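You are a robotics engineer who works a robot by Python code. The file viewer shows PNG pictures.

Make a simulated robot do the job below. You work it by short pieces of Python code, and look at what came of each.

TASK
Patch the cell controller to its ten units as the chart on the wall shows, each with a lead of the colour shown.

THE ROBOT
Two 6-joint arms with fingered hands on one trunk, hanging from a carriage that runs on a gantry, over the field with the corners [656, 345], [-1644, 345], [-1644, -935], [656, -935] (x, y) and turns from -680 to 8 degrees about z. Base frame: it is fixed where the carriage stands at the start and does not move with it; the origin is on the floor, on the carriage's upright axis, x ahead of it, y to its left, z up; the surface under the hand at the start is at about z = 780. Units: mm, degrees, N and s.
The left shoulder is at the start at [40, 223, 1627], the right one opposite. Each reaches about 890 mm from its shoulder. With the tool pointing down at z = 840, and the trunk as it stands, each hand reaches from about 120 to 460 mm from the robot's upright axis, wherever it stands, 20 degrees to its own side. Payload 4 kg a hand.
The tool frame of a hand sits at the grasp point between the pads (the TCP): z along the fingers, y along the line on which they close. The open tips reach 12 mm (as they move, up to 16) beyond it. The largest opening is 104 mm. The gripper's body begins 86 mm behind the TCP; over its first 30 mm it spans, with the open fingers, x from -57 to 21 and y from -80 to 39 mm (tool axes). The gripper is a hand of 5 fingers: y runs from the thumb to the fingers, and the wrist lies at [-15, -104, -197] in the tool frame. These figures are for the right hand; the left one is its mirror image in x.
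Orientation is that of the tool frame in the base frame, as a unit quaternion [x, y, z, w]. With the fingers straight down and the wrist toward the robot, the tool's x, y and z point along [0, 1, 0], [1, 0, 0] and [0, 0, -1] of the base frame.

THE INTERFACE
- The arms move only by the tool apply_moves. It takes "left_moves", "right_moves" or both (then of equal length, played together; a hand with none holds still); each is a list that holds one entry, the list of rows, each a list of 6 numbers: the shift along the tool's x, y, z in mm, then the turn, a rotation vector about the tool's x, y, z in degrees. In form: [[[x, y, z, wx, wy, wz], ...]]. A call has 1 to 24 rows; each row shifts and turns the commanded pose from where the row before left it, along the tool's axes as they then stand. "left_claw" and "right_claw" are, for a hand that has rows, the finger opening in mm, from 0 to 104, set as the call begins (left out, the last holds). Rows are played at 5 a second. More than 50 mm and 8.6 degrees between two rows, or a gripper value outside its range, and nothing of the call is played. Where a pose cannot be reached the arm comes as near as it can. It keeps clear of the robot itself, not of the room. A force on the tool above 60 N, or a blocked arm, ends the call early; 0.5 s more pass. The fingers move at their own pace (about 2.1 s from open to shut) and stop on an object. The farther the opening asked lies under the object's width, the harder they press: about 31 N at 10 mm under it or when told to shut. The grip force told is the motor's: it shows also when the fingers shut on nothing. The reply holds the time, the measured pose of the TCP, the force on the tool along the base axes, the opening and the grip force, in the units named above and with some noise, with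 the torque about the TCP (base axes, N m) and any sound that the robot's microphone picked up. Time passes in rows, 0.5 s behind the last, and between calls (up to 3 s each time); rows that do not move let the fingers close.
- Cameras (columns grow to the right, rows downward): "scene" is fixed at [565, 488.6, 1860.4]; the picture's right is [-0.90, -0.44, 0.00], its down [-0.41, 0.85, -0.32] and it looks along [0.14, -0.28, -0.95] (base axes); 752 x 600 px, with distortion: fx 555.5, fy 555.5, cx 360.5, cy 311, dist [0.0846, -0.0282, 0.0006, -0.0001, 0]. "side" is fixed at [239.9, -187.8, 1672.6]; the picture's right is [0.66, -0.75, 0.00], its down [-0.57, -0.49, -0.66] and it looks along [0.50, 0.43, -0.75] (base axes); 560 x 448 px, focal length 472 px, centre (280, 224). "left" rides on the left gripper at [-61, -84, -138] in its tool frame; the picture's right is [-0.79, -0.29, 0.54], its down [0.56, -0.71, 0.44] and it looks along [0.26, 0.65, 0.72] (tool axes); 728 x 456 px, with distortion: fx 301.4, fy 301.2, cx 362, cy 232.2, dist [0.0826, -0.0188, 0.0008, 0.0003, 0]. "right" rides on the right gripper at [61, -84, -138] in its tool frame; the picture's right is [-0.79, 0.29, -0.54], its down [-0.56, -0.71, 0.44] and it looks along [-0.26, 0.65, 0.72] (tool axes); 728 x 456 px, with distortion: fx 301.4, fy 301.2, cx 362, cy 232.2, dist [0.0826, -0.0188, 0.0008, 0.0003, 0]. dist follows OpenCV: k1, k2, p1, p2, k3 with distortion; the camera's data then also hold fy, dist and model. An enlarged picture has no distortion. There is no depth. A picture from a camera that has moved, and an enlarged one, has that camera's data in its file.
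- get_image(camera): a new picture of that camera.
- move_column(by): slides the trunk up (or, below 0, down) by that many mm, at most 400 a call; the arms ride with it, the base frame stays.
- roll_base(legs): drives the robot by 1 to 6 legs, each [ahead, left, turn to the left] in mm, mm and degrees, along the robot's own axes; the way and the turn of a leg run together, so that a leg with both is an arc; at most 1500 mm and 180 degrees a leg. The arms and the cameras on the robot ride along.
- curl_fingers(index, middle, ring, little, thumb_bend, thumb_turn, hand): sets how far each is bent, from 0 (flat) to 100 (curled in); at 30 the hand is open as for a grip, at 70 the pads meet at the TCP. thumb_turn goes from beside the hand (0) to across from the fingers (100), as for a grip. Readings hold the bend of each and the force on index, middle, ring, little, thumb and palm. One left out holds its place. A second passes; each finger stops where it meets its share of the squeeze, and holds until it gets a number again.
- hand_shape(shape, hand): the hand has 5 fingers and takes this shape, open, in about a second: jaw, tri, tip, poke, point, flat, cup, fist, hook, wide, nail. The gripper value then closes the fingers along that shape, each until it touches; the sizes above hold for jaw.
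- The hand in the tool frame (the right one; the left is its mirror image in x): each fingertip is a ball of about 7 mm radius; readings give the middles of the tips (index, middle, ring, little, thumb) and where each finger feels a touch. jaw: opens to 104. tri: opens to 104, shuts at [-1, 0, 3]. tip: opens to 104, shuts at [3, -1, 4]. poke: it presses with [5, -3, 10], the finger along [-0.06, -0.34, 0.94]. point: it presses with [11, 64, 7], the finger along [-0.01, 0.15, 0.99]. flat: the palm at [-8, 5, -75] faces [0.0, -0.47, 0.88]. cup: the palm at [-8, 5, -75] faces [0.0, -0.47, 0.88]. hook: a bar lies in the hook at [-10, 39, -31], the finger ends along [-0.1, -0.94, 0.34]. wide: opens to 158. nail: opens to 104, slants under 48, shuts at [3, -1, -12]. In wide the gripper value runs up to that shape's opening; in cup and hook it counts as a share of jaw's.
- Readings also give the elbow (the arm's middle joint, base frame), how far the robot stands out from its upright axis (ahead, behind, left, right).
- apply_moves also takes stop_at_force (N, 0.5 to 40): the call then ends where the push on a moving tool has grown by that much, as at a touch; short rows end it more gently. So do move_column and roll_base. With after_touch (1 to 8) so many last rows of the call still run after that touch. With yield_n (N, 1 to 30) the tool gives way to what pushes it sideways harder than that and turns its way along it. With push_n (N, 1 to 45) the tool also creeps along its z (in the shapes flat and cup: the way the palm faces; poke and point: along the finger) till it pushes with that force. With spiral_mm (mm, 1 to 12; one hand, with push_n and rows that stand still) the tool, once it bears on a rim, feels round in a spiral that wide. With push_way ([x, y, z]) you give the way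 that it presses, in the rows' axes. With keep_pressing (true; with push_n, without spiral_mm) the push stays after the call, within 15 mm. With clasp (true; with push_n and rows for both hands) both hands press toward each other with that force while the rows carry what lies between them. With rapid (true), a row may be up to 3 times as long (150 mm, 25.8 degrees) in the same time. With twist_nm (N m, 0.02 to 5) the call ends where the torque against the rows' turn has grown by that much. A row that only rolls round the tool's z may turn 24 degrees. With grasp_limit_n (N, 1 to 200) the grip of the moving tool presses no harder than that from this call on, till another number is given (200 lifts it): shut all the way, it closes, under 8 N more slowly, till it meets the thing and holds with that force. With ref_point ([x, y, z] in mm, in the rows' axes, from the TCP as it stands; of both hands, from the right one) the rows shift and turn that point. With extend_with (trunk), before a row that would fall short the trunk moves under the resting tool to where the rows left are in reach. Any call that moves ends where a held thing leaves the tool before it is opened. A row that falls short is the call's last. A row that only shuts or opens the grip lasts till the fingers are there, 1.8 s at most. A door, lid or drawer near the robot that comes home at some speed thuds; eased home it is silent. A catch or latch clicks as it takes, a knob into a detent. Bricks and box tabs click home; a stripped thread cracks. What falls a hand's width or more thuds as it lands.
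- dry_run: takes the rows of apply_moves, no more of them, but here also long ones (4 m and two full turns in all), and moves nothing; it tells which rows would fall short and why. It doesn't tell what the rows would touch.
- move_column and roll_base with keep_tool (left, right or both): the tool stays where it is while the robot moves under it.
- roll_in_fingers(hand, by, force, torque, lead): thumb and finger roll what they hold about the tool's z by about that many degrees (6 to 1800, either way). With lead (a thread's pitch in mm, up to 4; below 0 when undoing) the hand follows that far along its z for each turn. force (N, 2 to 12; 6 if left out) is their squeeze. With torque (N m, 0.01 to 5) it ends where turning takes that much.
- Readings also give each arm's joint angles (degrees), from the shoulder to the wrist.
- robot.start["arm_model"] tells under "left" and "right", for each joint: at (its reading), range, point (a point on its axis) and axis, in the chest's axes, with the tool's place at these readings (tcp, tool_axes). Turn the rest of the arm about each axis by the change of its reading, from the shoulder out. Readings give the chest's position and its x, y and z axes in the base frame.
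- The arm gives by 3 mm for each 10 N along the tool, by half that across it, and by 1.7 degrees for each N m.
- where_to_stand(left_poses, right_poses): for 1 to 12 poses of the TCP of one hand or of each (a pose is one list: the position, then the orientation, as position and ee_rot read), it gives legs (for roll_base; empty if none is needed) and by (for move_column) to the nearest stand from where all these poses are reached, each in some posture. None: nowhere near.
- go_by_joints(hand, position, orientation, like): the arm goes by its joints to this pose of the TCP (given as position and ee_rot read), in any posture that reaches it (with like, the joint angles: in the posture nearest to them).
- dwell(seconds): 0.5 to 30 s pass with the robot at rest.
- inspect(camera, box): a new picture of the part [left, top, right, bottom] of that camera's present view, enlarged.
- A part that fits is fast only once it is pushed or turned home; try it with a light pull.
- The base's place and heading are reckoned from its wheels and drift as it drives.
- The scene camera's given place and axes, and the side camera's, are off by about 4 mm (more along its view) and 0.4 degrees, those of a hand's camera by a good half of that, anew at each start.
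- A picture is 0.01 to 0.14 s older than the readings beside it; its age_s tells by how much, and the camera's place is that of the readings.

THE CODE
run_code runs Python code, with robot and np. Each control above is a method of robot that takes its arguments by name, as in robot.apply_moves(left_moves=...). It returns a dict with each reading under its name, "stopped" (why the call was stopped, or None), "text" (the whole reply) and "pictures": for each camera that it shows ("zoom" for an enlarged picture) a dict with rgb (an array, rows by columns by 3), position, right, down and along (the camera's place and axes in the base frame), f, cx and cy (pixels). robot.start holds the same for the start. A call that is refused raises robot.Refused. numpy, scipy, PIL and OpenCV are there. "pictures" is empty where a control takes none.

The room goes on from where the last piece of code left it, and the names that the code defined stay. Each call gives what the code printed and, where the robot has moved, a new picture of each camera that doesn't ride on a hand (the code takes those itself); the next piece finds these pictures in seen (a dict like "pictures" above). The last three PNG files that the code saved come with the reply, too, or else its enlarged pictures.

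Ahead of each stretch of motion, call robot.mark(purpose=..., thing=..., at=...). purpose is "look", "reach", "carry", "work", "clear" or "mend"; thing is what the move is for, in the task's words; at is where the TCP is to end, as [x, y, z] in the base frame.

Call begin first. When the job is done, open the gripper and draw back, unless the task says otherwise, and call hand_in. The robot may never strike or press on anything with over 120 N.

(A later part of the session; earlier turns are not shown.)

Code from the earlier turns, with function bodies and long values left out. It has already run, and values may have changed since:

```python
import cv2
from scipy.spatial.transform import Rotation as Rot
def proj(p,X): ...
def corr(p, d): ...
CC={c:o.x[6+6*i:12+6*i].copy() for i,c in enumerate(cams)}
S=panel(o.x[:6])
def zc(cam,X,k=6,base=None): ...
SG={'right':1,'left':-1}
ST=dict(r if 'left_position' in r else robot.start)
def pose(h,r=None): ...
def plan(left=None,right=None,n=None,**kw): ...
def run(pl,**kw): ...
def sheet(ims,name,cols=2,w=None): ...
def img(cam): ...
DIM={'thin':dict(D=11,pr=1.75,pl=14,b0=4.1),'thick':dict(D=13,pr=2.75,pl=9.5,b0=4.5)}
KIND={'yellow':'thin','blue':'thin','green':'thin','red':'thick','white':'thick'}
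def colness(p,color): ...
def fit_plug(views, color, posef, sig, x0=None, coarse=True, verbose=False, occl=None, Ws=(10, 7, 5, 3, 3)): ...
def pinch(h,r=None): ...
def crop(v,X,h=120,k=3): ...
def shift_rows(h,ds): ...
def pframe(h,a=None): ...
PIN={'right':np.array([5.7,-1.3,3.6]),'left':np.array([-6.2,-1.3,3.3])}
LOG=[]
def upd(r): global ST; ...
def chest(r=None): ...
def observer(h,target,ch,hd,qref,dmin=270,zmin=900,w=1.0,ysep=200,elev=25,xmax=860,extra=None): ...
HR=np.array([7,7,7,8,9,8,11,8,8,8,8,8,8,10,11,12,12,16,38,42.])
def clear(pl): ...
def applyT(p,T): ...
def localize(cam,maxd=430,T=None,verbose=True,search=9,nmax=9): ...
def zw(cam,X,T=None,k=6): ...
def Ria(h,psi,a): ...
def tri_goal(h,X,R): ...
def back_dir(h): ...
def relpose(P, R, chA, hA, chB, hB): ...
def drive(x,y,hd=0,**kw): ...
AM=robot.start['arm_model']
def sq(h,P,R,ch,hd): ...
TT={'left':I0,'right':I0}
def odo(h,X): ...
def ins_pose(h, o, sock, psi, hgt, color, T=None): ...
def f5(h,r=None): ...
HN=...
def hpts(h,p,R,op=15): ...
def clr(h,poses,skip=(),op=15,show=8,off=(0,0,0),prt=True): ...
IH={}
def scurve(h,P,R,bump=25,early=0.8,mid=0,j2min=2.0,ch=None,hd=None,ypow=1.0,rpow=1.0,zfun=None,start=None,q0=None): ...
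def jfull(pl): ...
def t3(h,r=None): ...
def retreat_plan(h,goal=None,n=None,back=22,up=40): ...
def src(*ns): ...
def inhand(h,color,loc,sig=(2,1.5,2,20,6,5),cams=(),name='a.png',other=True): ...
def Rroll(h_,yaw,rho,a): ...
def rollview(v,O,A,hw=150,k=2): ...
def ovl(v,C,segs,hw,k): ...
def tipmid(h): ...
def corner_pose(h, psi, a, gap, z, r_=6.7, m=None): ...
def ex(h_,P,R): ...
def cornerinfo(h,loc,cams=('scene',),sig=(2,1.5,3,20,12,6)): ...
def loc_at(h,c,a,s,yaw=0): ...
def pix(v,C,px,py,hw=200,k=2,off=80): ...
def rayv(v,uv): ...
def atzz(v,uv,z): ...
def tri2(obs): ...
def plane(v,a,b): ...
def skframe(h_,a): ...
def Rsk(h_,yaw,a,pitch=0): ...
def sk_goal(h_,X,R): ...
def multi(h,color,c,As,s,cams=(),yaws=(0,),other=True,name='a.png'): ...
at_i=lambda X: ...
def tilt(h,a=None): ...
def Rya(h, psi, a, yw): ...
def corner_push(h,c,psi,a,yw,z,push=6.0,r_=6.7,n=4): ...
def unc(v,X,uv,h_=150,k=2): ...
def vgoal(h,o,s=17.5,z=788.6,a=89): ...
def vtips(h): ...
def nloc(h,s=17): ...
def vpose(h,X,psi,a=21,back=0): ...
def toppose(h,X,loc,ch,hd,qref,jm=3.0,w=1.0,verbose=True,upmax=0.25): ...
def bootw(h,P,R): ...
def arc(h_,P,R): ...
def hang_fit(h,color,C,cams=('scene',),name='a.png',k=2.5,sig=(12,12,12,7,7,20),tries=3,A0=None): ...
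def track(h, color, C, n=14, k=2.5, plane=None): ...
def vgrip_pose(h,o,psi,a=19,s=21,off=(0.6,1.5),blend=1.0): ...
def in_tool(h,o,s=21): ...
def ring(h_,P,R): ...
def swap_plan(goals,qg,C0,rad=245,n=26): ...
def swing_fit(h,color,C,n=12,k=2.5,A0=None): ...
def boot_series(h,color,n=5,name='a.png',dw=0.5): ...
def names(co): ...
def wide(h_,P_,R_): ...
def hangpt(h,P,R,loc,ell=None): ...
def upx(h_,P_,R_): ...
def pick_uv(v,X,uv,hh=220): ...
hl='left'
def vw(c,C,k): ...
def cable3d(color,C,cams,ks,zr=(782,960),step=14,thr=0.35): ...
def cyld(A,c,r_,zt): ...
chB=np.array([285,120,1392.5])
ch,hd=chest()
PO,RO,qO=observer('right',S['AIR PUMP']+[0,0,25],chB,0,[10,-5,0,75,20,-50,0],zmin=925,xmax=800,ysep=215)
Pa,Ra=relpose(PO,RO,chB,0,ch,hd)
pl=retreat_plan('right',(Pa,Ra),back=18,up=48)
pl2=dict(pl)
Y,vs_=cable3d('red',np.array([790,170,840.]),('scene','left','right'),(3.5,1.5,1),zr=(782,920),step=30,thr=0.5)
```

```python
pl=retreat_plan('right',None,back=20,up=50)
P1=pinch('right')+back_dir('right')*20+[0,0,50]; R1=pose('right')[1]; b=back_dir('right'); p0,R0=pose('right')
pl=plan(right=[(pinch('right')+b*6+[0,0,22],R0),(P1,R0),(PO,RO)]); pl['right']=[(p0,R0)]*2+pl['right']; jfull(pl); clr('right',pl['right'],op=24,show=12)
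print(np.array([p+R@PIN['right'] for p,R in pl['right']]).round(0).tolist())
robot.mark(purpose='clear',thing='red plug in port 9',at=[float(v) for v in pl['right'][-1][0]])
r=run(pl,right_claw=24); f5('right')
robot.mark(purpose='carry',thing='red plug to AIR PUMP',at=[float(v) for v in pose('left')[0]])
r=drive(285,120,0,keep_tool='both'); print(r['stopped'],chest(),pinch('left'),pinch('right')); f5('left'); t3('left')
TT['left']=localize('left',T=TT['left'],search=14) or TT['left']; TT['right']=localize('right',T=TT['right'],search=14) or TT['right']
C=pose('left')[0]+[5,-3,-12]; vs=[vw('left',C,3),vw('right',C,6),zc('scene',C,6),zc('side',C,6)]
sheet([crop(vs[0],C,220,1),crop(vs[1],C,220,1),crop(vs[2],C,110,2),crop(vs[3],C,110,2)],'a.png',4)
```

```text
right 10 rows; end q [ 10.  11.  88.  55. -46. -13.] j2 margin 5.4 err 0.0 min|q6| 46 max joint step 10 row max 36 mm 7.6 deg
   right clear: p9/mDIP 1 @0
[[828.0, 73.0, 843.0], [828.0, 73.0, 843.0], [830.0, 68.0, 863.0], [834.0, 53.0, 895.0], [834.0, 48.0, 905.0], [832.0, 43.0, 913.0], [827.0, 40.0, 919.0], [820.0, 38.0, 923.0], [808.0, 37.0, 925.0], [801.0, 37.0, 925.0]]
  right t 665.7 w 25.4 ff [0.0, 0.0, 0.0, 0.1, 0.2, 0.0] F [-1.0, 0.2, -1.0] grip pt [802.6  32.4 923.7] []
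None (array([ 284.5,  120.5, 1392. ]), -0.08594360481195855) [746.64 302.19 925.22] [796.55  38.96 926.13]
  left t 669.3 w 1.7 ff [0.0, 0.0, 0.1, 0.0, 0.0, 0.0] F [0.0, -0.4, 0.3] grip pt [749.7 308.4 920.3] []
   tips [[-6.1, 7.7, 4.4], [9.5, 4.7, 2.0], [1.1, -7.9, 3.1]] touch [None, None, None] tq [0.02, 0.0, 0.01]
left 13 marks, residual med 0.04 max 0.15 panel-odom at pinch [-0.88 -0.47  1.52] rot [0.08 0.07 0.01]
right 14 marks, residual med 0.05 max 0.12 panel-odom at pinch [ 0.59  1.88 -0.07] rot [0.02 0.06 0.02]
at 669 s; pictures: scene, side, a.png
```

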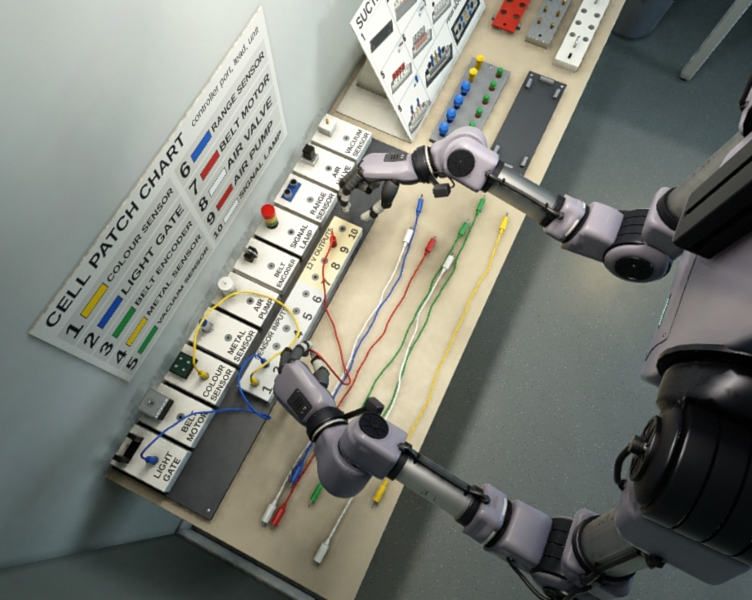

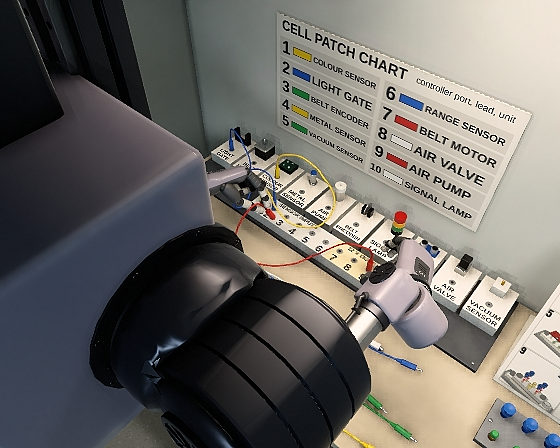

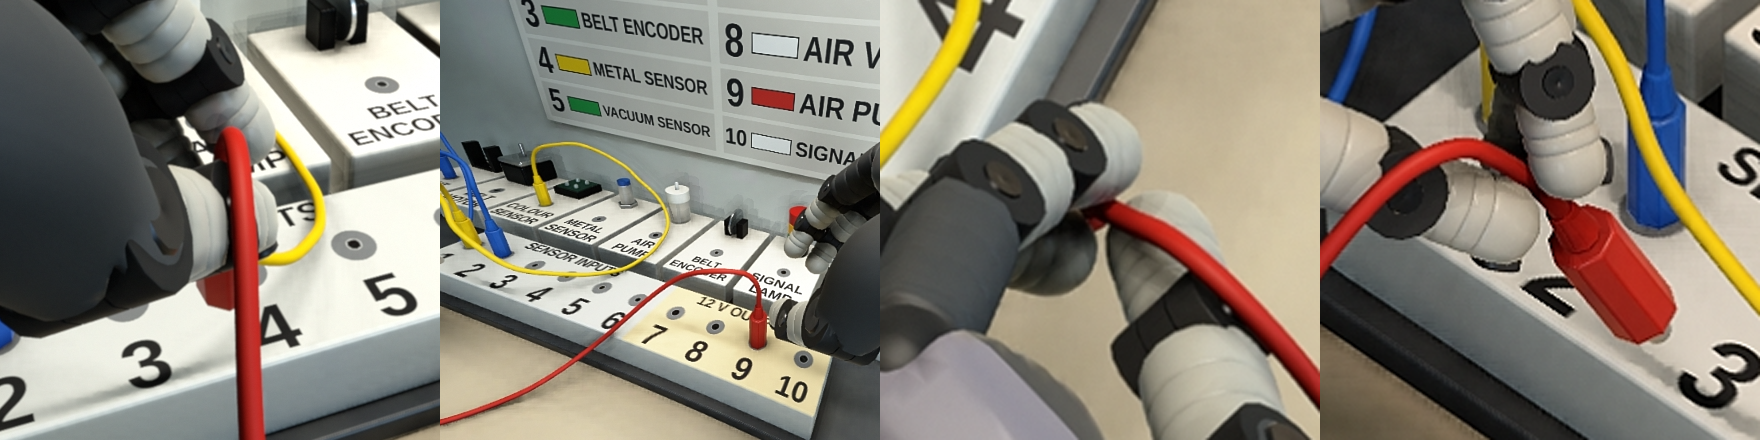

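```python
h='left'; A=pframe(h,32); IH[h]=dict(loc=(np.array([0.9,2.2,3.5])+A[:,0]*48,A),T=TT[h])
P,R=ins_pose(h,IH[h],'AIR PUMP',122,34,'red'); ch,hd=chest(); print(P.round(0),sq(h,P,R,ch,hd))
pl=plan(left=scurve(h,P,R,bump=36,early=0.55),n=14); jfull(pl); clr(h,pl[h],op=5,show=25)
tip=IH[h]['loc'][0]+A[:,0]*9.5; print(np.array([p+R_@tip for p,R_ in pl[h]]).round(0).tolist())
pl2=dict(pl); pl2['right']=[pose('right')]*len(pl[h]); clear(pl2)
robot.mark(purpose='carry',thing='red plug to AIR PUMP',at=[float(v) for v in pl[h][-1][0]])
r=run(pl); f5(h); t3(h)
C=S['AIR PUMP']+[0,0,65]; vs=[vw('left',C,3),vw('right',C,6),zc('scene',C,6),zc('side',C,6)]
sheet([crop(vs[0],C,220,1),crop(vs[1],C,220,1),crop(vs[2],C,110,2),crop(vs[3],C,110,2)],'a.png',4)
```

```text
[918. 248. 916.] [ 46   3  39  50 -70 -34] e0 j23
  left 14 rows; end q [ 46.   3.  39.  50. -70. -34.] j2 margin 18.6 err 0.0 min|q6| 40 max joint step 12 row max 16 mm 3.0 deg
   left clear: wall/lMCP 9 @13
[[774.0, 298.0, 877.0], [780.0, 295.0, 890.0], [792.0, 291.0, 898.0], [805.0, 287.0, 900.0], [817.0, 283.0, 900.0], [830.0, 279.0, 897.0], [842.0, 275.0, 893.0], [855.0, 271.0, 888.0], [868.0, 268.0, 883.0], [880.0, 264.0, 876.0], [893.0, 260.0, 870.0], [905.0, 257.0, 864.0], [918.0, 253.0, 858.0], [924.0, 251.0, 855.0]]
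  left lowest 909 lowest over panel 909 max x 994 y 232..495
  right lowest 916 lowest over panel 919 max x 834 y -141..47
  hands apart 216; pinch distance max 280
  left t 672.6 w 2.1 ff [0.0, 0.1, 0.0, 0.1, 0.0, 0.1] F [-0.3, 0.2, -0.4] grip pt [923.5 253.1 913.6] []
   tips [[-6.1, 7.7, 4.4], [9.5, 4.7, 2.0], [1.1, -7.9, 3.1]] touch [None, None, None] tq [-0.02, -0.02, 0.0]
at 673 s; pictures: scene, side, a.png
```

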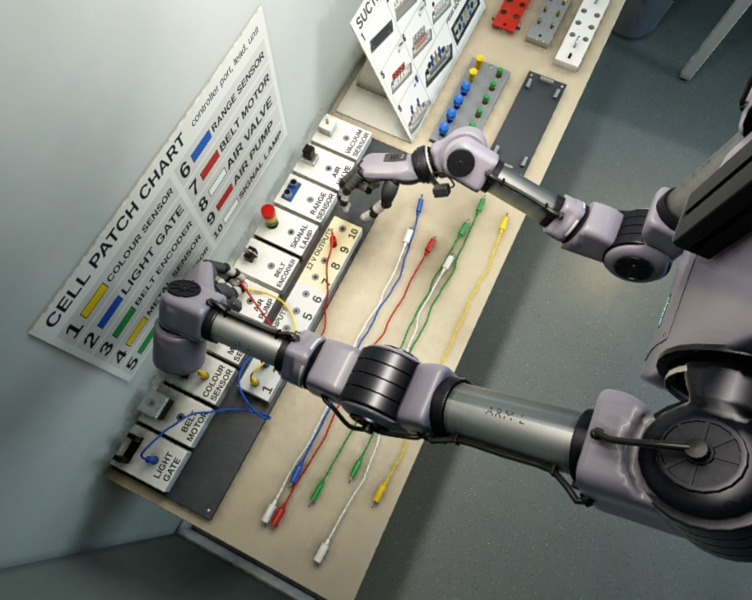

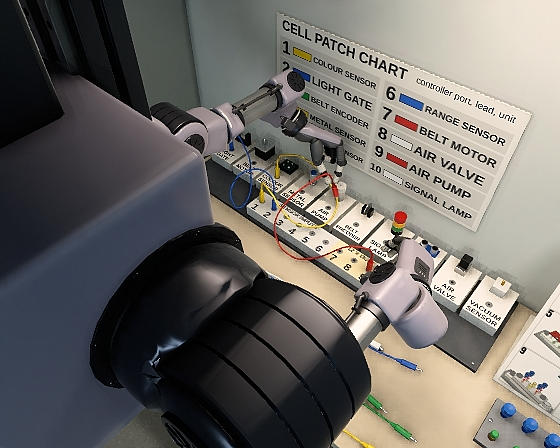

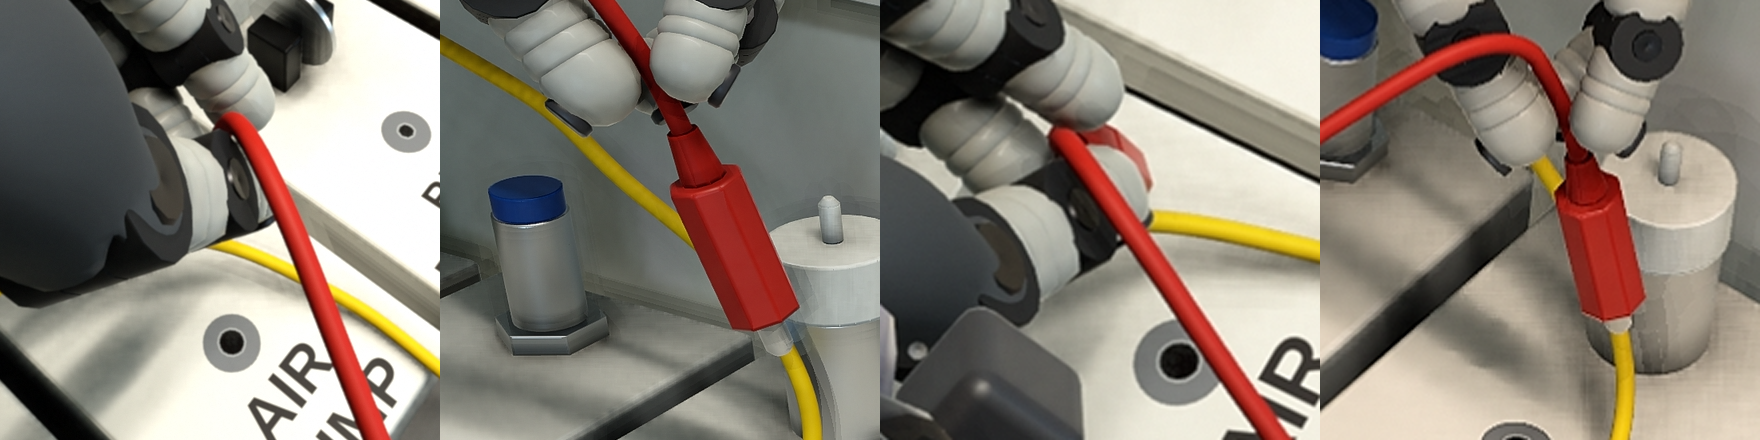

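```python
def dangle(h,color,O0,d0,cams,name='a.png',sig=(3,3,3,8,8,20),tries=3,ks=None,sock=None,vsig=0.7):
    C=np.array(O0,float)-np.array(d0)*14; vs=[vw(c,C,(ks or {}).get(c,6)) for c in cams]; nv=len(vs); res=[]
    d0=np.array(d0,float)/np.linalg.norm(d0); y=np.cross([1.,0,0],d0); y/=np.linalg.norm(y); A0=np.stack([d0,y,np.cross(d0,y)],1)
    for t in range(tries):
        O1=np.array(O0,float)+(np.random.RandomState(t).randn(3)*np.array(sig[:3])*0.6 if t else 0)
        def f(x,i):
            A=A0@Rot.from_rotvec(np.radians([0,x[3],x[4]])).as_matrix()@Rot.from_rotvec(np.radians([x[5],0,0])).as_matrix(); O=O1+x[:3]-A0[:,0]*17+A[:,0]*17
            if i>0: O=O+vs[i]['right']*x[4+2*i]+vs[i]['down']*x[5+2*i]
            return O,A
        o=fit_plug(vs,color,f,list(sig)+[vsig]*(2*(nv-1))); o['O'],o['A']=f(o['x'],0); res.append((sum(q[0]/max(q[1],1) for q in o['q']),t,o))
    o=max(res)[2]; o['views']=vs; d=o['A'][:,0]; o['tip']=o['O']+d*DIM[KIND[color]]['pl']
    print(color,'front',o['O'].round(1),'dir',d.round(3),'tilt %.1f'%np.degrees(np.arccos(-d[2])),'sd',o['sd'][:5].round(1),o['q'],'shift',o['x'][6:].round(1),('tip-sock %s'%(o['tip']-S[sock]).round(1)) if sock else '')
    if h: 
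        in_tool(h,o); p,R=pose(h); o['loc']=(R.T@(odo(h,o['O'])-p),R.T@TT[h][0].T@o['A']); o['T']=TT[h]
    sheet(o['ov'],name,4); return o
TT['left']=localize('left',T=TT['left']) or TT['left']
o=dangle(h,'red',[933,243,868],[0.25,-0.15,-0.95],('right','side','scene'),sig=(5,5,3,10,10,20),tries=4,sock='AIR PUMP')
```

```text
left 22 marks, residual med 0.03 max 0.16 panel-odom at pinch [-0.16 -0.25  2.37] rot [ 0.1  -0.01 -0.05]
red front [935.5 240.8 865.5] dir [ 0.2  -0.14 -0.97] tilt 14.4 sd [0.5 0.5 0.3 0.9 1. ] [(96, 132), (38, 45), (4, 42)] shift [-0.2  0.4  0.4  0.4] tip-sock [ 14.  -11.8  34.1]
   in tool: at tips level [-1.3  2.9] s 54.1 a 31 yaw 12
at 673 s; pictures: a.png
```

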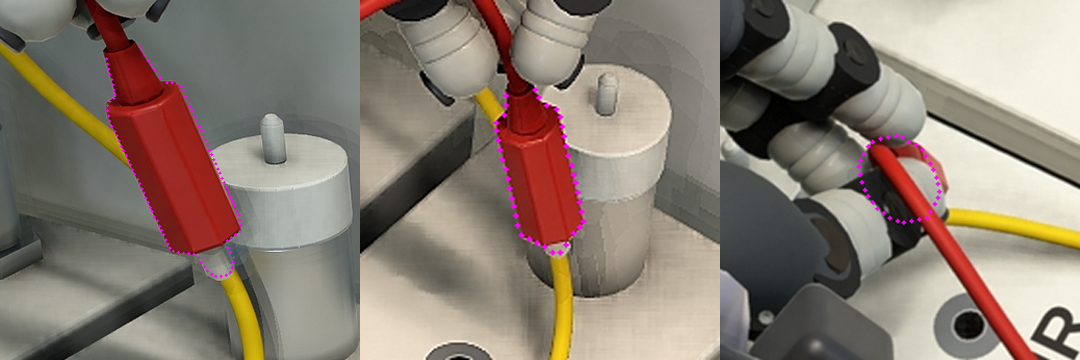

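```python
e=o['tip']-S['AIR PUMP']; P=pinch(h); R=pose(h)[1]; P1=P-[e[0],e[1],e[2]-4]
pl=plan(left=[(P-[e[0]*0.8,e[1]*0.8,10],R),(P1,R)],n=7); jfull(pl); clr(h,pl[h],op=5,show=20)
robot.mark(purpose='carry',thing='red plug to AIR PUMP',at=[float(v) for v in pl[h][-1][0]])
r=run(pl); f5(h); TT['left']=localize('left',T=TT['left']) or TT['left']
o=dangle(h,'red',o['O']-[e[0],e[1],e[2]-4],o['A'][:,0],('right','side','left'),sig=(3,3,2,5,5,20),tries=3,sock='AIR PUMP',ks={'left':4})
```

```text
left 7 rows; end q [ 46.   4.  34.  52. -68. -39.] j2 margin 23.4 err 0.0 min|q6| 68 max joint step 3 row max 7 mm 0.0 deg
   left clear: wall/lMCP 11 @0
  left t 674.3 w 2.1 ff [0.0, 0.0, 0.0, 0.0, 0.0, 0.0] F [-0.4, 0.8, -1.7] grip pt [908.5 264.4 882.6] []
left 18 marks, residual med 0.07 max 0.28 panel-odom at pinch [-1.57 -1.58  2.78] rot [0.06 0.05 0.01]
red front [912.2 254.6 835. ] dir [ 0.06 -0.1  -0.99] tilt 6.5 sd [0.4 0.5 0.3 0.5 0.6] [(67, 132), (34, 50), (16, 88)] shift [-0.6 -0.1  0.6 -0.5] tip-sock [-10.6   2.5   3.4]
   in tool: at tips level [0.6 3.2] s 51.6 a 29 yaw 4
at 675 s; pictures: scene, side, a.png
```

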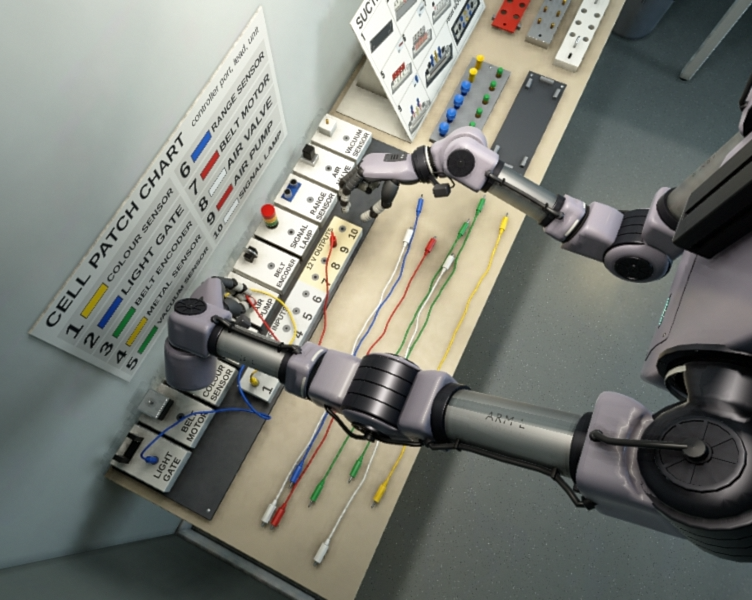

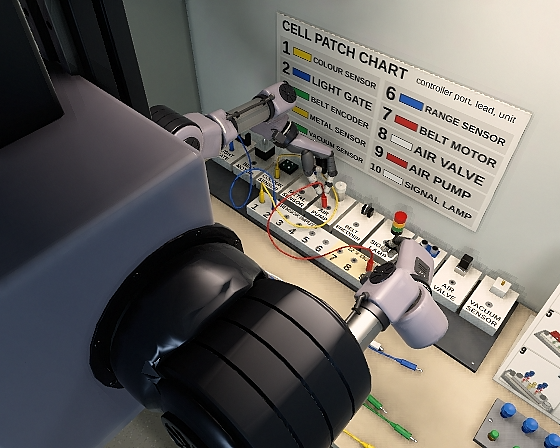

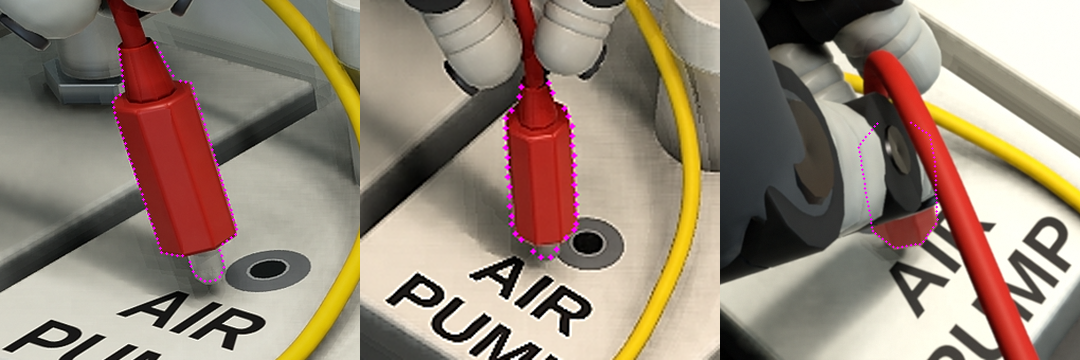

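```python
d_=np.array([10.0,-2.3,-1.0])
r=upd(robot.apply_moves(left_moves=shift_rows(h,[d_*f for f in (0.2,0.3,0.3,0.2)]))); f5(h); TT['left']=localize('left',T=TT['left']) or TT['left']
o=dangle(h,'red',o['O']+d_,o['A'][:,0],('right','side','left'),sig=(2,2,1.5,4,4,20),tries=3,sock='AIR PUMP',ks={'left':4})
```

```text
left t 675.8 w 2.1 ff [0.0, 0.1, 0.1, 0.0, 0.0, 0.0] F [-0.2, 0.6, 0.3] grip pt [914.3 263.2 882.2] []
left 20 marks, residual med 0.07 max 0.21 panel-odom at pinch [ 0.1  -1.64  1.96] rot [-0.01 -0.08  0.11]
red front [922.4 251.6 833.9] dir [ 0.09 -0.15 -0.98] tilt 10.2 sd [0.5 0.5 0.4 0.6 0.7] [(60, 131), (44, 50), (11, 84)] shift [-0.3  0.3  0.1 -0. ] tip-sock [-0.1 -1.   2.4]
   in tool: at tips level [2.4 3.6] s 51.1 a 27 yaw 7
at 676 s; pictures: scene, side, a.png
```

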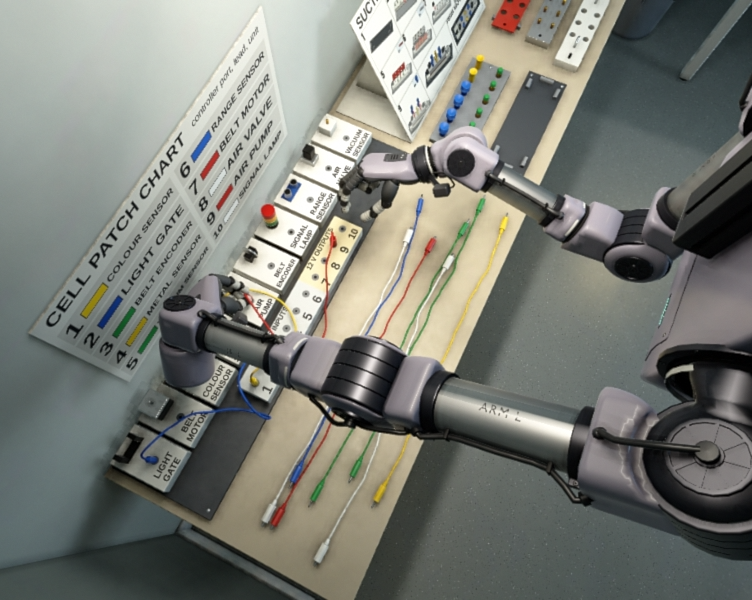

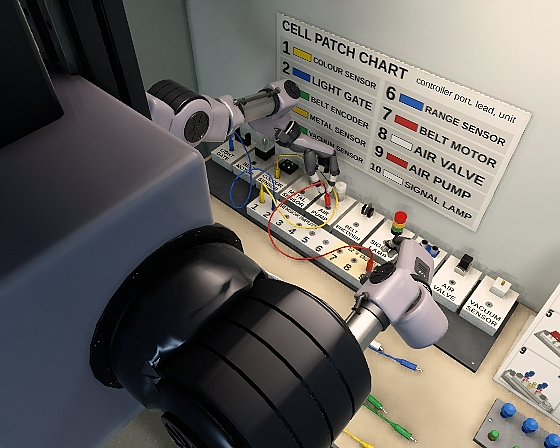

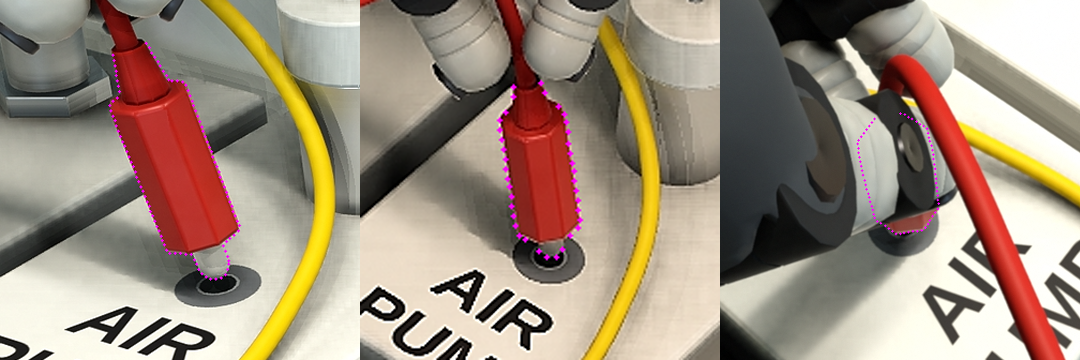

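```python
d_=np.array([0,0.8,-6.5])
robot.mark(purpose='work',thing='red plug into AIR PUMP',at=[float(v) for v in pose(h)[0]+d_])
r=upd(robot.apply_moves(left_moves=shift_rows(h,[[0,0.8,-1.5],[0,0,-1.7],[0,0,-1.7],[0,0,-1.6]]))); f5(h); TT['left']=localize('left',T=TT['left']) or TT['left']
o=dangle(h,'red',o['O']+[0,0.8,-5],o['A'][:,0],('right','side','left'),sig=(2,2,1.5,4,4,20),tries=3,sock='AIR PUMP',ks={'left':4})
```

```text
left t 677.2 w 2.1 ff [0.0, 0.1, 0.1, 0.0, 0.0, 0.0] F [0.6, -0.1, -0.3] grip pt [913.4 263.3 879.3] []
left 20 marks, residual med 0.05 max 0.14 panel-odom at pinch [-0.57 -0.72  1.44] rot [ 0.07  0.04 -0.  ]
red front [921.  253.  831.3] dir [ 0.06 -0.16 -0.98] tilt 9.9 sd [0.5 0.5 0.4 0.8 0.9] [(62, 130), (42, 51), (18, 85)] shift [-0.4  0.4  0.7  0. ] tip-sock [-1.8  0.4 -0.2]
   in tool: at tips level [3.7 4.7] s 49.5 a 26 yaw 6
at 678 s; pictures: scene, side, a.png
```

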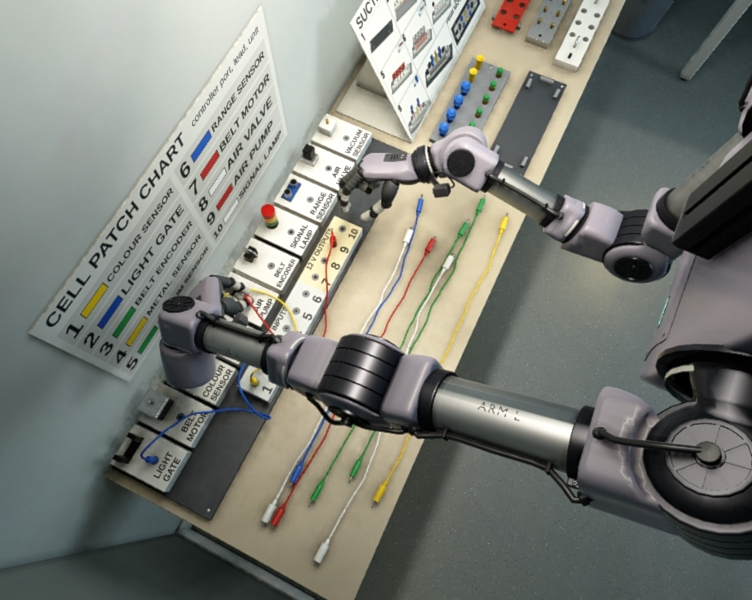

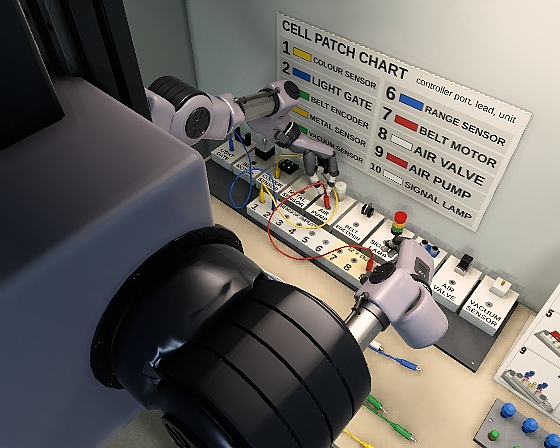

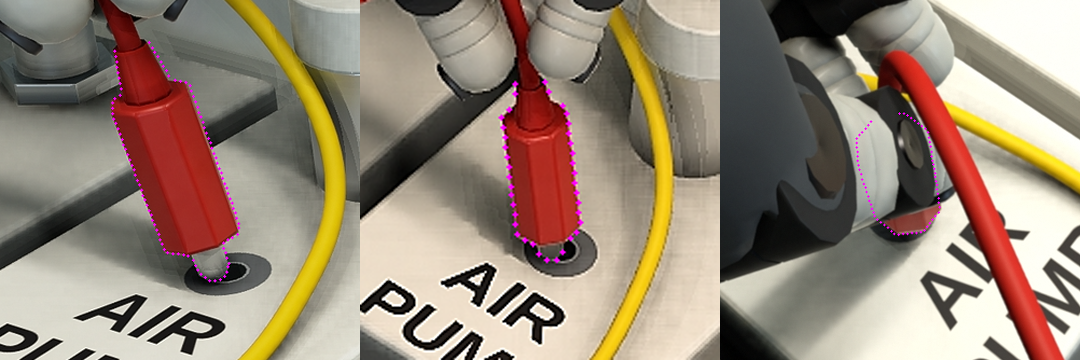

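```python
r=upd(robot.apply_moves(left_moves=shift_rows(h,[[1.8,-0.5,-0.6],[1.2,-0.6,-1.2],[0.8,-0.6,-1.3],[0.7,-0.6,-1.2]]))); f5(h); TT['left']=localize('left',T=TT['left']) or TT['left']
o=dangle(h,'red',o['O']+[2,-0.8,-2.3],o['A'][:,0],('right','side','left'),sig=(2,2,1.5,4,4,20),tries=3,sock='AIR PUMP',ks={'left':4})
```

```text
left t 679.0 w 2.1 ff [0.1, 0.1, 0.0, 0.0, 0.0, 0.1] F [-0.6, 0.6, -0.3] grip pt [914.1 262.5 877.5] []
left 20 marks, residual med 0.09 max 0.28 panel-odom at pinch [-0.85 -0.89  1.7 ] rot [0.21 0.06 0.01]
red front [921.8 250.3 830.9] dir [ 0.1  -0.16 -0.98] tilt 10.8 sd [0.4 0.4 0.3 0.4 0.5] [(87, 128), (27, 48), (8, 85)] shift [-0.4  0.   1.  -0.7] tip-sock [-0.7 -2.4 -0.7]
   in tool: at tips level [1.1 4.5] s 49.9 a 27 yaw 8
at 680 s; pictures: scene, side, a.png
```

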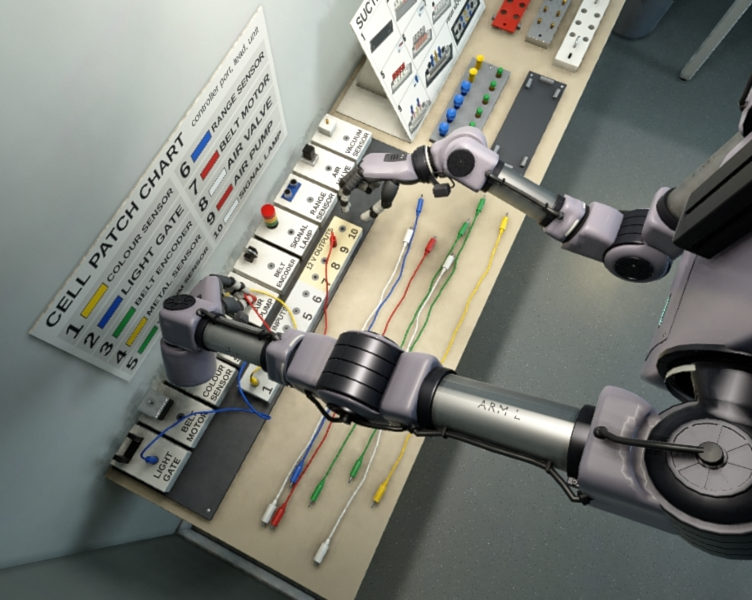

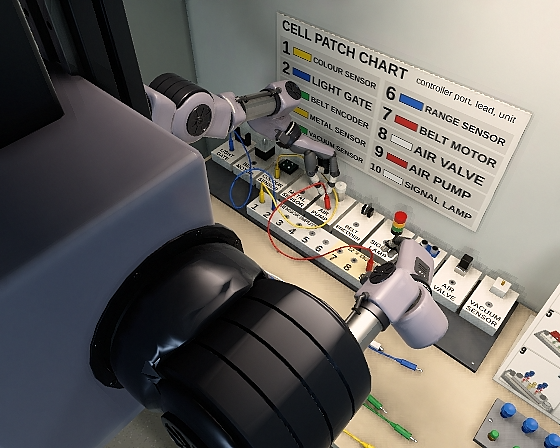

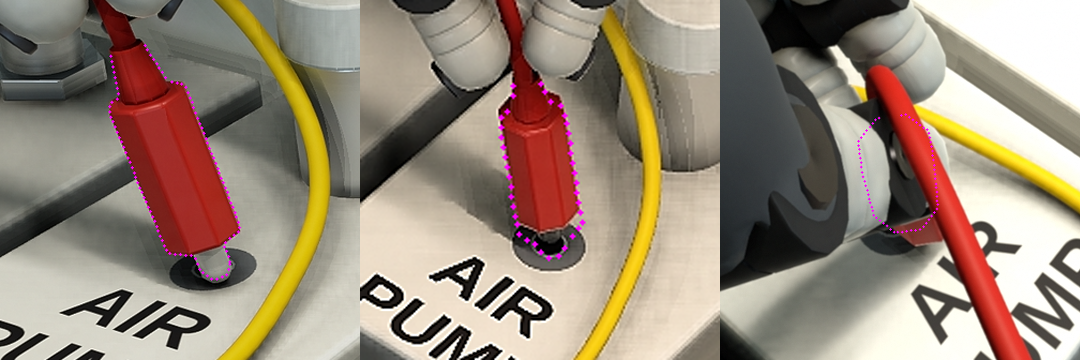

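```python
d0=np.array([0.16,-0.14,-0.97]); o=dangle(h,'red',S['AIR PUMP']+[0.5,-0.3,-1.5]-d0*9.5,d0,('right','side','left'),sig=(1.5,1.5,1.5,4,4,20),tries=5,sock='AIR PUMP',ks={'left':4},vsig=0.5)
vs=o['views']; C=S['AIR PUMP']+[0,0,5]; sheet([crop(vs[0],C,80,3),crop(vs[1],C,60,4),crop(vs[2],C,80,3)],'b.png',3)
```

```text
red front [920.6 251.7 831.1] dir [ 0.07 -0.14 -0.99] tilt 8.8 sd [0.3 0.4 0.3 0.6 0.7] [(91, 129), (35, 48), (20, 86)] shift [-0.1  0.2  0.4  0.2] tip-sock [-2.1 -0.8 -0.5]
   in tool: at tips level [1.3 4.5] s 49.2 a 27 yaw 6
at 682 s; pictures: a.png, b.png
```

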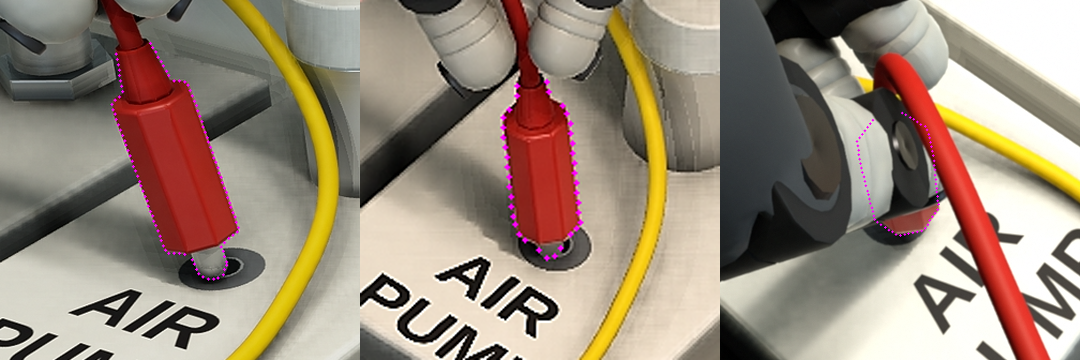

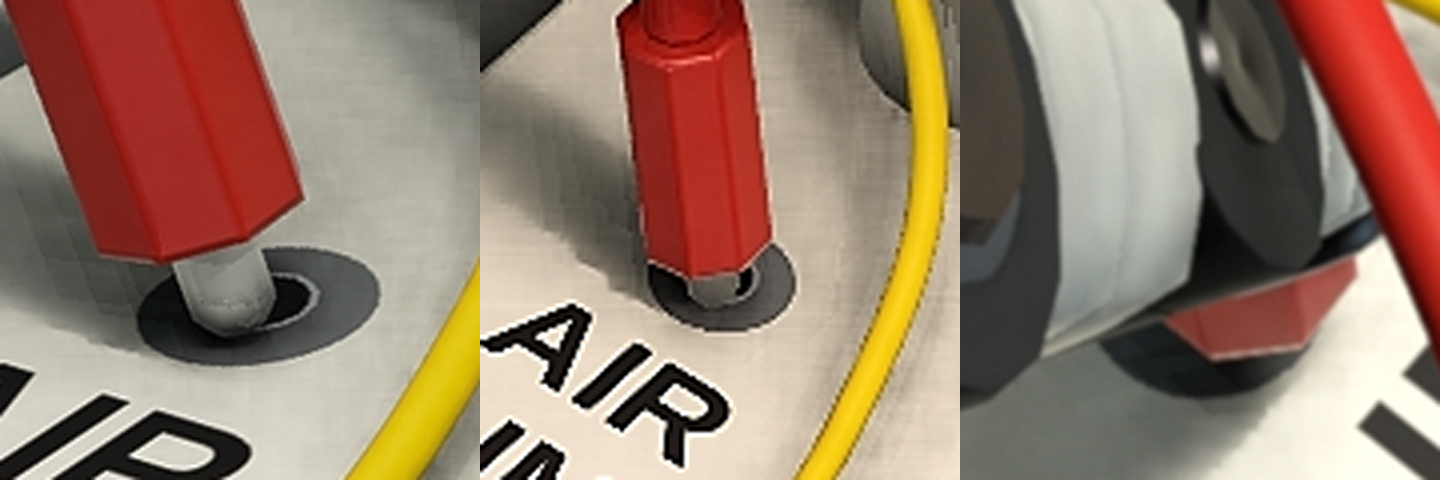

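```python
p0=pose(h)[0]
r=upd(robot.apply_moves(left_moves=shift_rows(h,[[2.0,-0.3,-1.5],[1.2,-0.6,-1.8],[1.0,-1.0,-1.6],[1.0,-1.2,-1.2]]))); f5(h); print(pose(h)[0]-p0); TT['left']=localize('left',T=TT['left']) or TT['left']
d0=np.array([0.07,-0.12,-0.98]); o=dangle(h,'red',S['AIR PUMP']+[0,0,-2.3]-d0*9.5,d0,('right','side','left'),sig=(1.5,1.5,1.5,4,4,20),tries=4,sock='AIR PUMP',ks={'left':4},vsig=0.5)
vs=o['views']; C=S['AIR PUMP']+[0,0,5]; sheet([crop(vs[0],C,80,3),crop(vs[1],C,60,4),crop(vs[2],C,80,3)],'b.png',3)
```

```text
left t 682.8 w 2.1 ff [0.1, 0.0, 0.0, 0.1, 0.1, 0.0] F [-0.4, 0.2, -0.4] grip pt [914.9 263.6 878.9] []
[0.8 1.1 1.4]
left 20 marks, residual med 0.03 max 0.12 panel-odom at pinch [-0.62 -0.93  1.45] rot [ 0.09  0.08 -0.  ]
red front [922.3 252.3 829.5] dir [ 0.05 -0.18 -0.98] tilt 11.1 sd [0.4 0.5 0.3 0.7 0.8] [(99, 130), (38, 50), (4, 84)] shift [-0.1  0.5  0.  -0.1] tip-sock [-0.5 -0.6 -2. ]
   in tool: at tips level [4.5 4.6] s 50.7 a 24 yaw 7
at 683 s; pictures: scene, side, a.png, b.png
```

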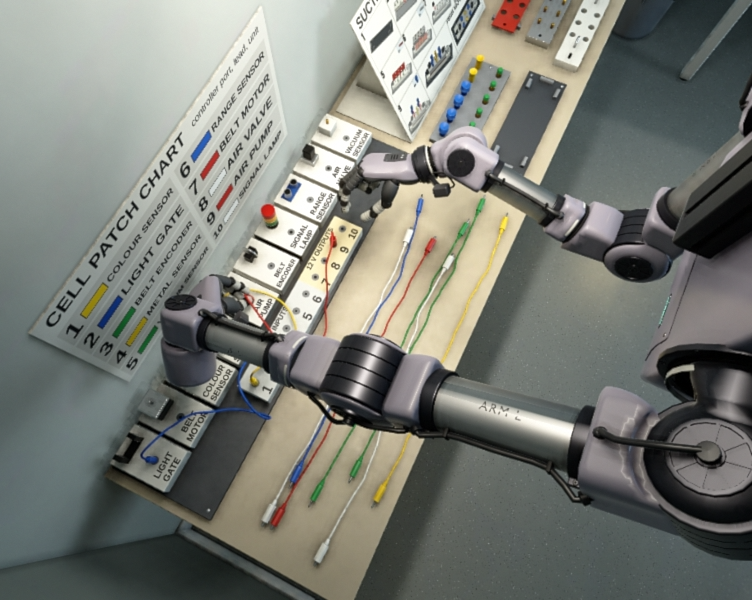

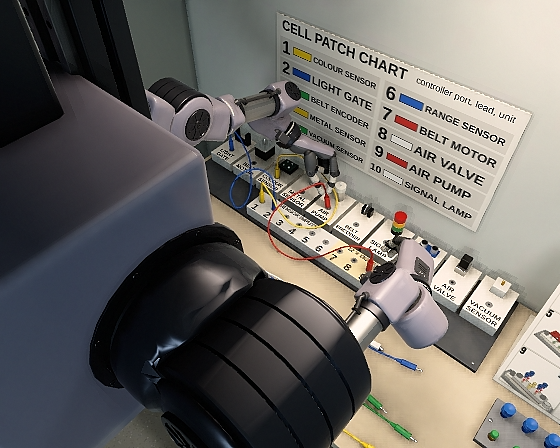

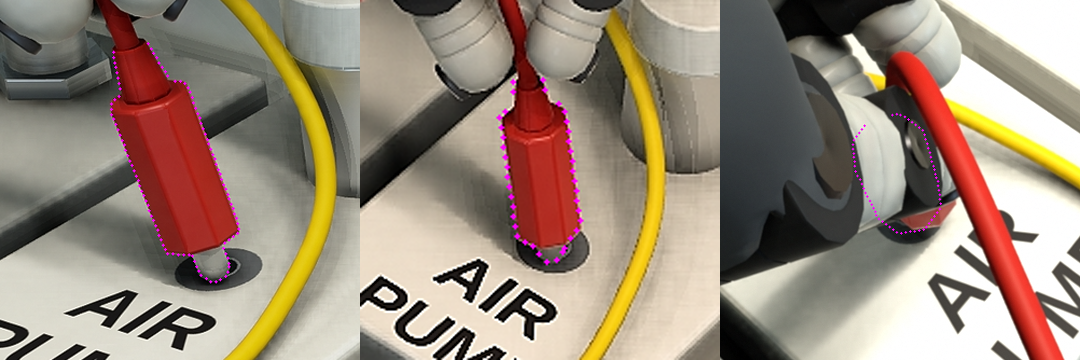

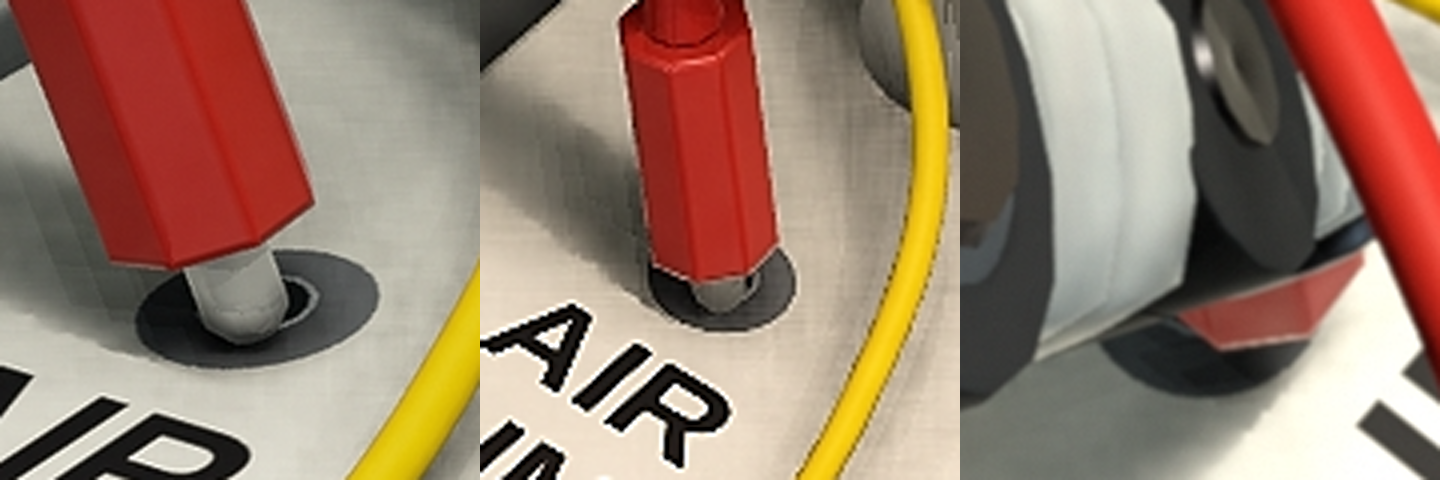

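```python
print(ST['text'])
for d_ in ([5,-3,-6],[0,0,-10],[10,-12,-20],[0,0,-40]):
    r_=robot.dry_run(left_moves=shift_rows(h,[d_])); print(d_,r_['text'][:400])
print(AM['left']['range'])
for L_ in LOG[-7:]: print(L_['time_s'],L_['left_position'],L_['left_joint angles'],L_['chest position'],L_['stopped'])
sheet([img('side')],'a.png',1)
```

```text
time_s: 682.8
left_position: [915.2, 263.4, 883.0]
left_ee_rot: [0.842, 0.466, -0.232, 0.144]
left_force: [-0.4, 0.2, -0.4]
left_ft_torque: [0.0, 0.0, -0.01]
left_gripper_width: 2.1
left_grip_force: 0.1
left_shape: fingers
left_bend: [69.0, 71.0, 100.0, 100.0, 70.0, 100.0]
left_finger forces: [0.1, 0.0, 0.0, 0.1, 0.1, 0.0]
left_fingertips: [[-6.1, 7.7, 4.4], [9.5, 4.7, 2.0], [27.5, -4.9, -66.4], [43.0, -7.3, -70.2], [1.1, -7.9, 3.1]]
left_joint angles: [53.1, 3.3, 0.0, 18.9, 54.0, -62.6, -45.7]
left_elbow: [616.0, 365.6, 1211.6]
left hand out of reach, approached as far as the arm can: row 2 (row 2: the arm is stretched; short by 4.0 mm and 0.0 degrees)
right_position: [798.3, 32.2, 926.4]
right_ee_rot: [0.612, 0.716, 0.32, -0.101]
right_force: [-0.2, -0.5, 0.5]
right_ft_torque: [0.0, 0.0, -0.03]
right_gripper_width: 25.4
right_grip_force: 0.1
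right_shape: tri
right_bend: [61.0, 61.0, 95.0, 96.0, 60.0, 100.0]
right_finger forces: [0.1, 0.1, 0.0, 0.0, 0.0, 0.1]
right_fingertips: [[7.5, 18.7, 4.2], [-10.4, 19.6, 4.6], [-26.0, -7.5, -54.8], [-41.8, -8.8, -62.3], [-0.7, -19.8, 3.1]]
right_joint angles: [-2.2, -9.0, 0.0, 102.8, 34.7, -48.9, -12.4]
right_elbow: [340.1, -47.9, 1053.2]
left joints allow a turn about the tool's z of: [0.0, 0.0]
trunk travel left (down, up): [-566.0, 234.0]
robot x, y, heading: [283.0, 121.6, -0.3]
stands out: [703.0, 94.0, 357.0, 286.0]
chest position: [282.8, 121.3, 1393.0]
chest axes: [[1.0, -0.0015, 0.0], [0.0015, 1.0, 0.0], [0.0, 0.0, 1.0]]
[5, -3, -6] left hand would fall short: row 1 (row 1: the arm is stretched; short by 8.0 mm and 0.0 degrees; the last pose is in reach with the trunk moved by -150.0 mm; with extend_with the robot looks for a place from which the rows are in reach)
left fingertips at the last pose, as now bent (base frame): [[923.0, 249.0, 877.0], [928.0, 263.0, 870.0], [946.0, 311.0, 918.0], [951.0, 326.0, 913.0], [913.0, 26
[0, 0, -10] left hand would fall short: row 1 (row 1: the arm is stretched; short by 8.0 mm and 0.0 degrees; the last pose is in reach with the trunk moved by -150.0 mm; with extend_with the robot looks for a place from which the rows are in reach)
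left fingertips at the last pose, as now bent (base frame): [[918.0, 252.0, 873.0], [923.0, 266.0, 866.0], [941.0, 314.0, 914.0], [946.0, 329.0, 909.0], [908.0, 26
[10, -12, -20] left hand would fall short: row 1 (row 1: the arm is stretched; short by 25.0 mm and 0.0 degrees; the last pose is in reach with the trunk moved by -150.0 mm; with extend_with the robot looks for a place from which the rows are in reach)
left fingertips at the last pose, as now bent (base frame): [[928.0, 240.0, 863.0], [933.0, 254.0, 856.0], [951.0, 302.0, 904.0], [957.0, 317.0, 899.0], [918.0, 2
[0, 0, -40] left hand would fall short: row 1 (row 1: the arm is stretched; short by 39.0 mm and 0.0 degrees; the last pose is in reach with the trunk moved by -150.0 mm; with extend_with the robot looks for a place from which the rows are in reach)
left fingertips at the last pose, as now bent (base frame): [[918.0, 252.0, 843.0], [923.0, 266.0, 836.0], [941.0, 314.0, 884.0], [947.0, 329.0, 879.0], [908.0, 2
[[-66.0, 170.0], [-23.0, 147.0], [0.0, 0.0], [2.0, 144.0], [-164.0, 164.0], [-115.0, 115.0], [-172.0, 172.0]]
669.3 [748.6, 309.0, 924.3] [-12.0, 14.4, 0.0, 108.1, 63.7, -38.8, -13.7] [284.5, 120.5, 1392.0] None
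672.6 [923.8, 252.9, 917.7] [46.5, 2.4, 0.0, 38.2, 49.8, -70.2, -34.7] [284.4, 120.4, 1391.9] None
674.3 [908.8, 264.2, 886.7] [45.2, 3.6, 0.0, 34.9, 52.1, -67.9, -39.1] [284.4, 120.4, 1391.9] None
675.8 [914.6, 263.0, 886.3] [52.6, 3.5, 0.0, 20.5, 54.3, -63.8, -45.5] [284.3, 120.4, 1391.9] None
677.2 [913.7, 263.1, 883.4] [53.7, 3.6, 0.0, 17.8, 54.9, -63.0, -46.9] [283.8, 120.3, 1391.4] None
679.0 [914.4, 262.3, 881.6] [54.4, 3.3, 0.0, 16.3, 54.5, -62.0, -46.9] [282.7, 121.3, 1392.6] None
682.8 [915.2, 263.4, 883.0] [53.1, 3.3, 0.0, 18.9, 54.0, -62.6, -45.7] [282.8, 121.3, 1393.0] None
at 683 s; pictures: scene, side, a.png
```

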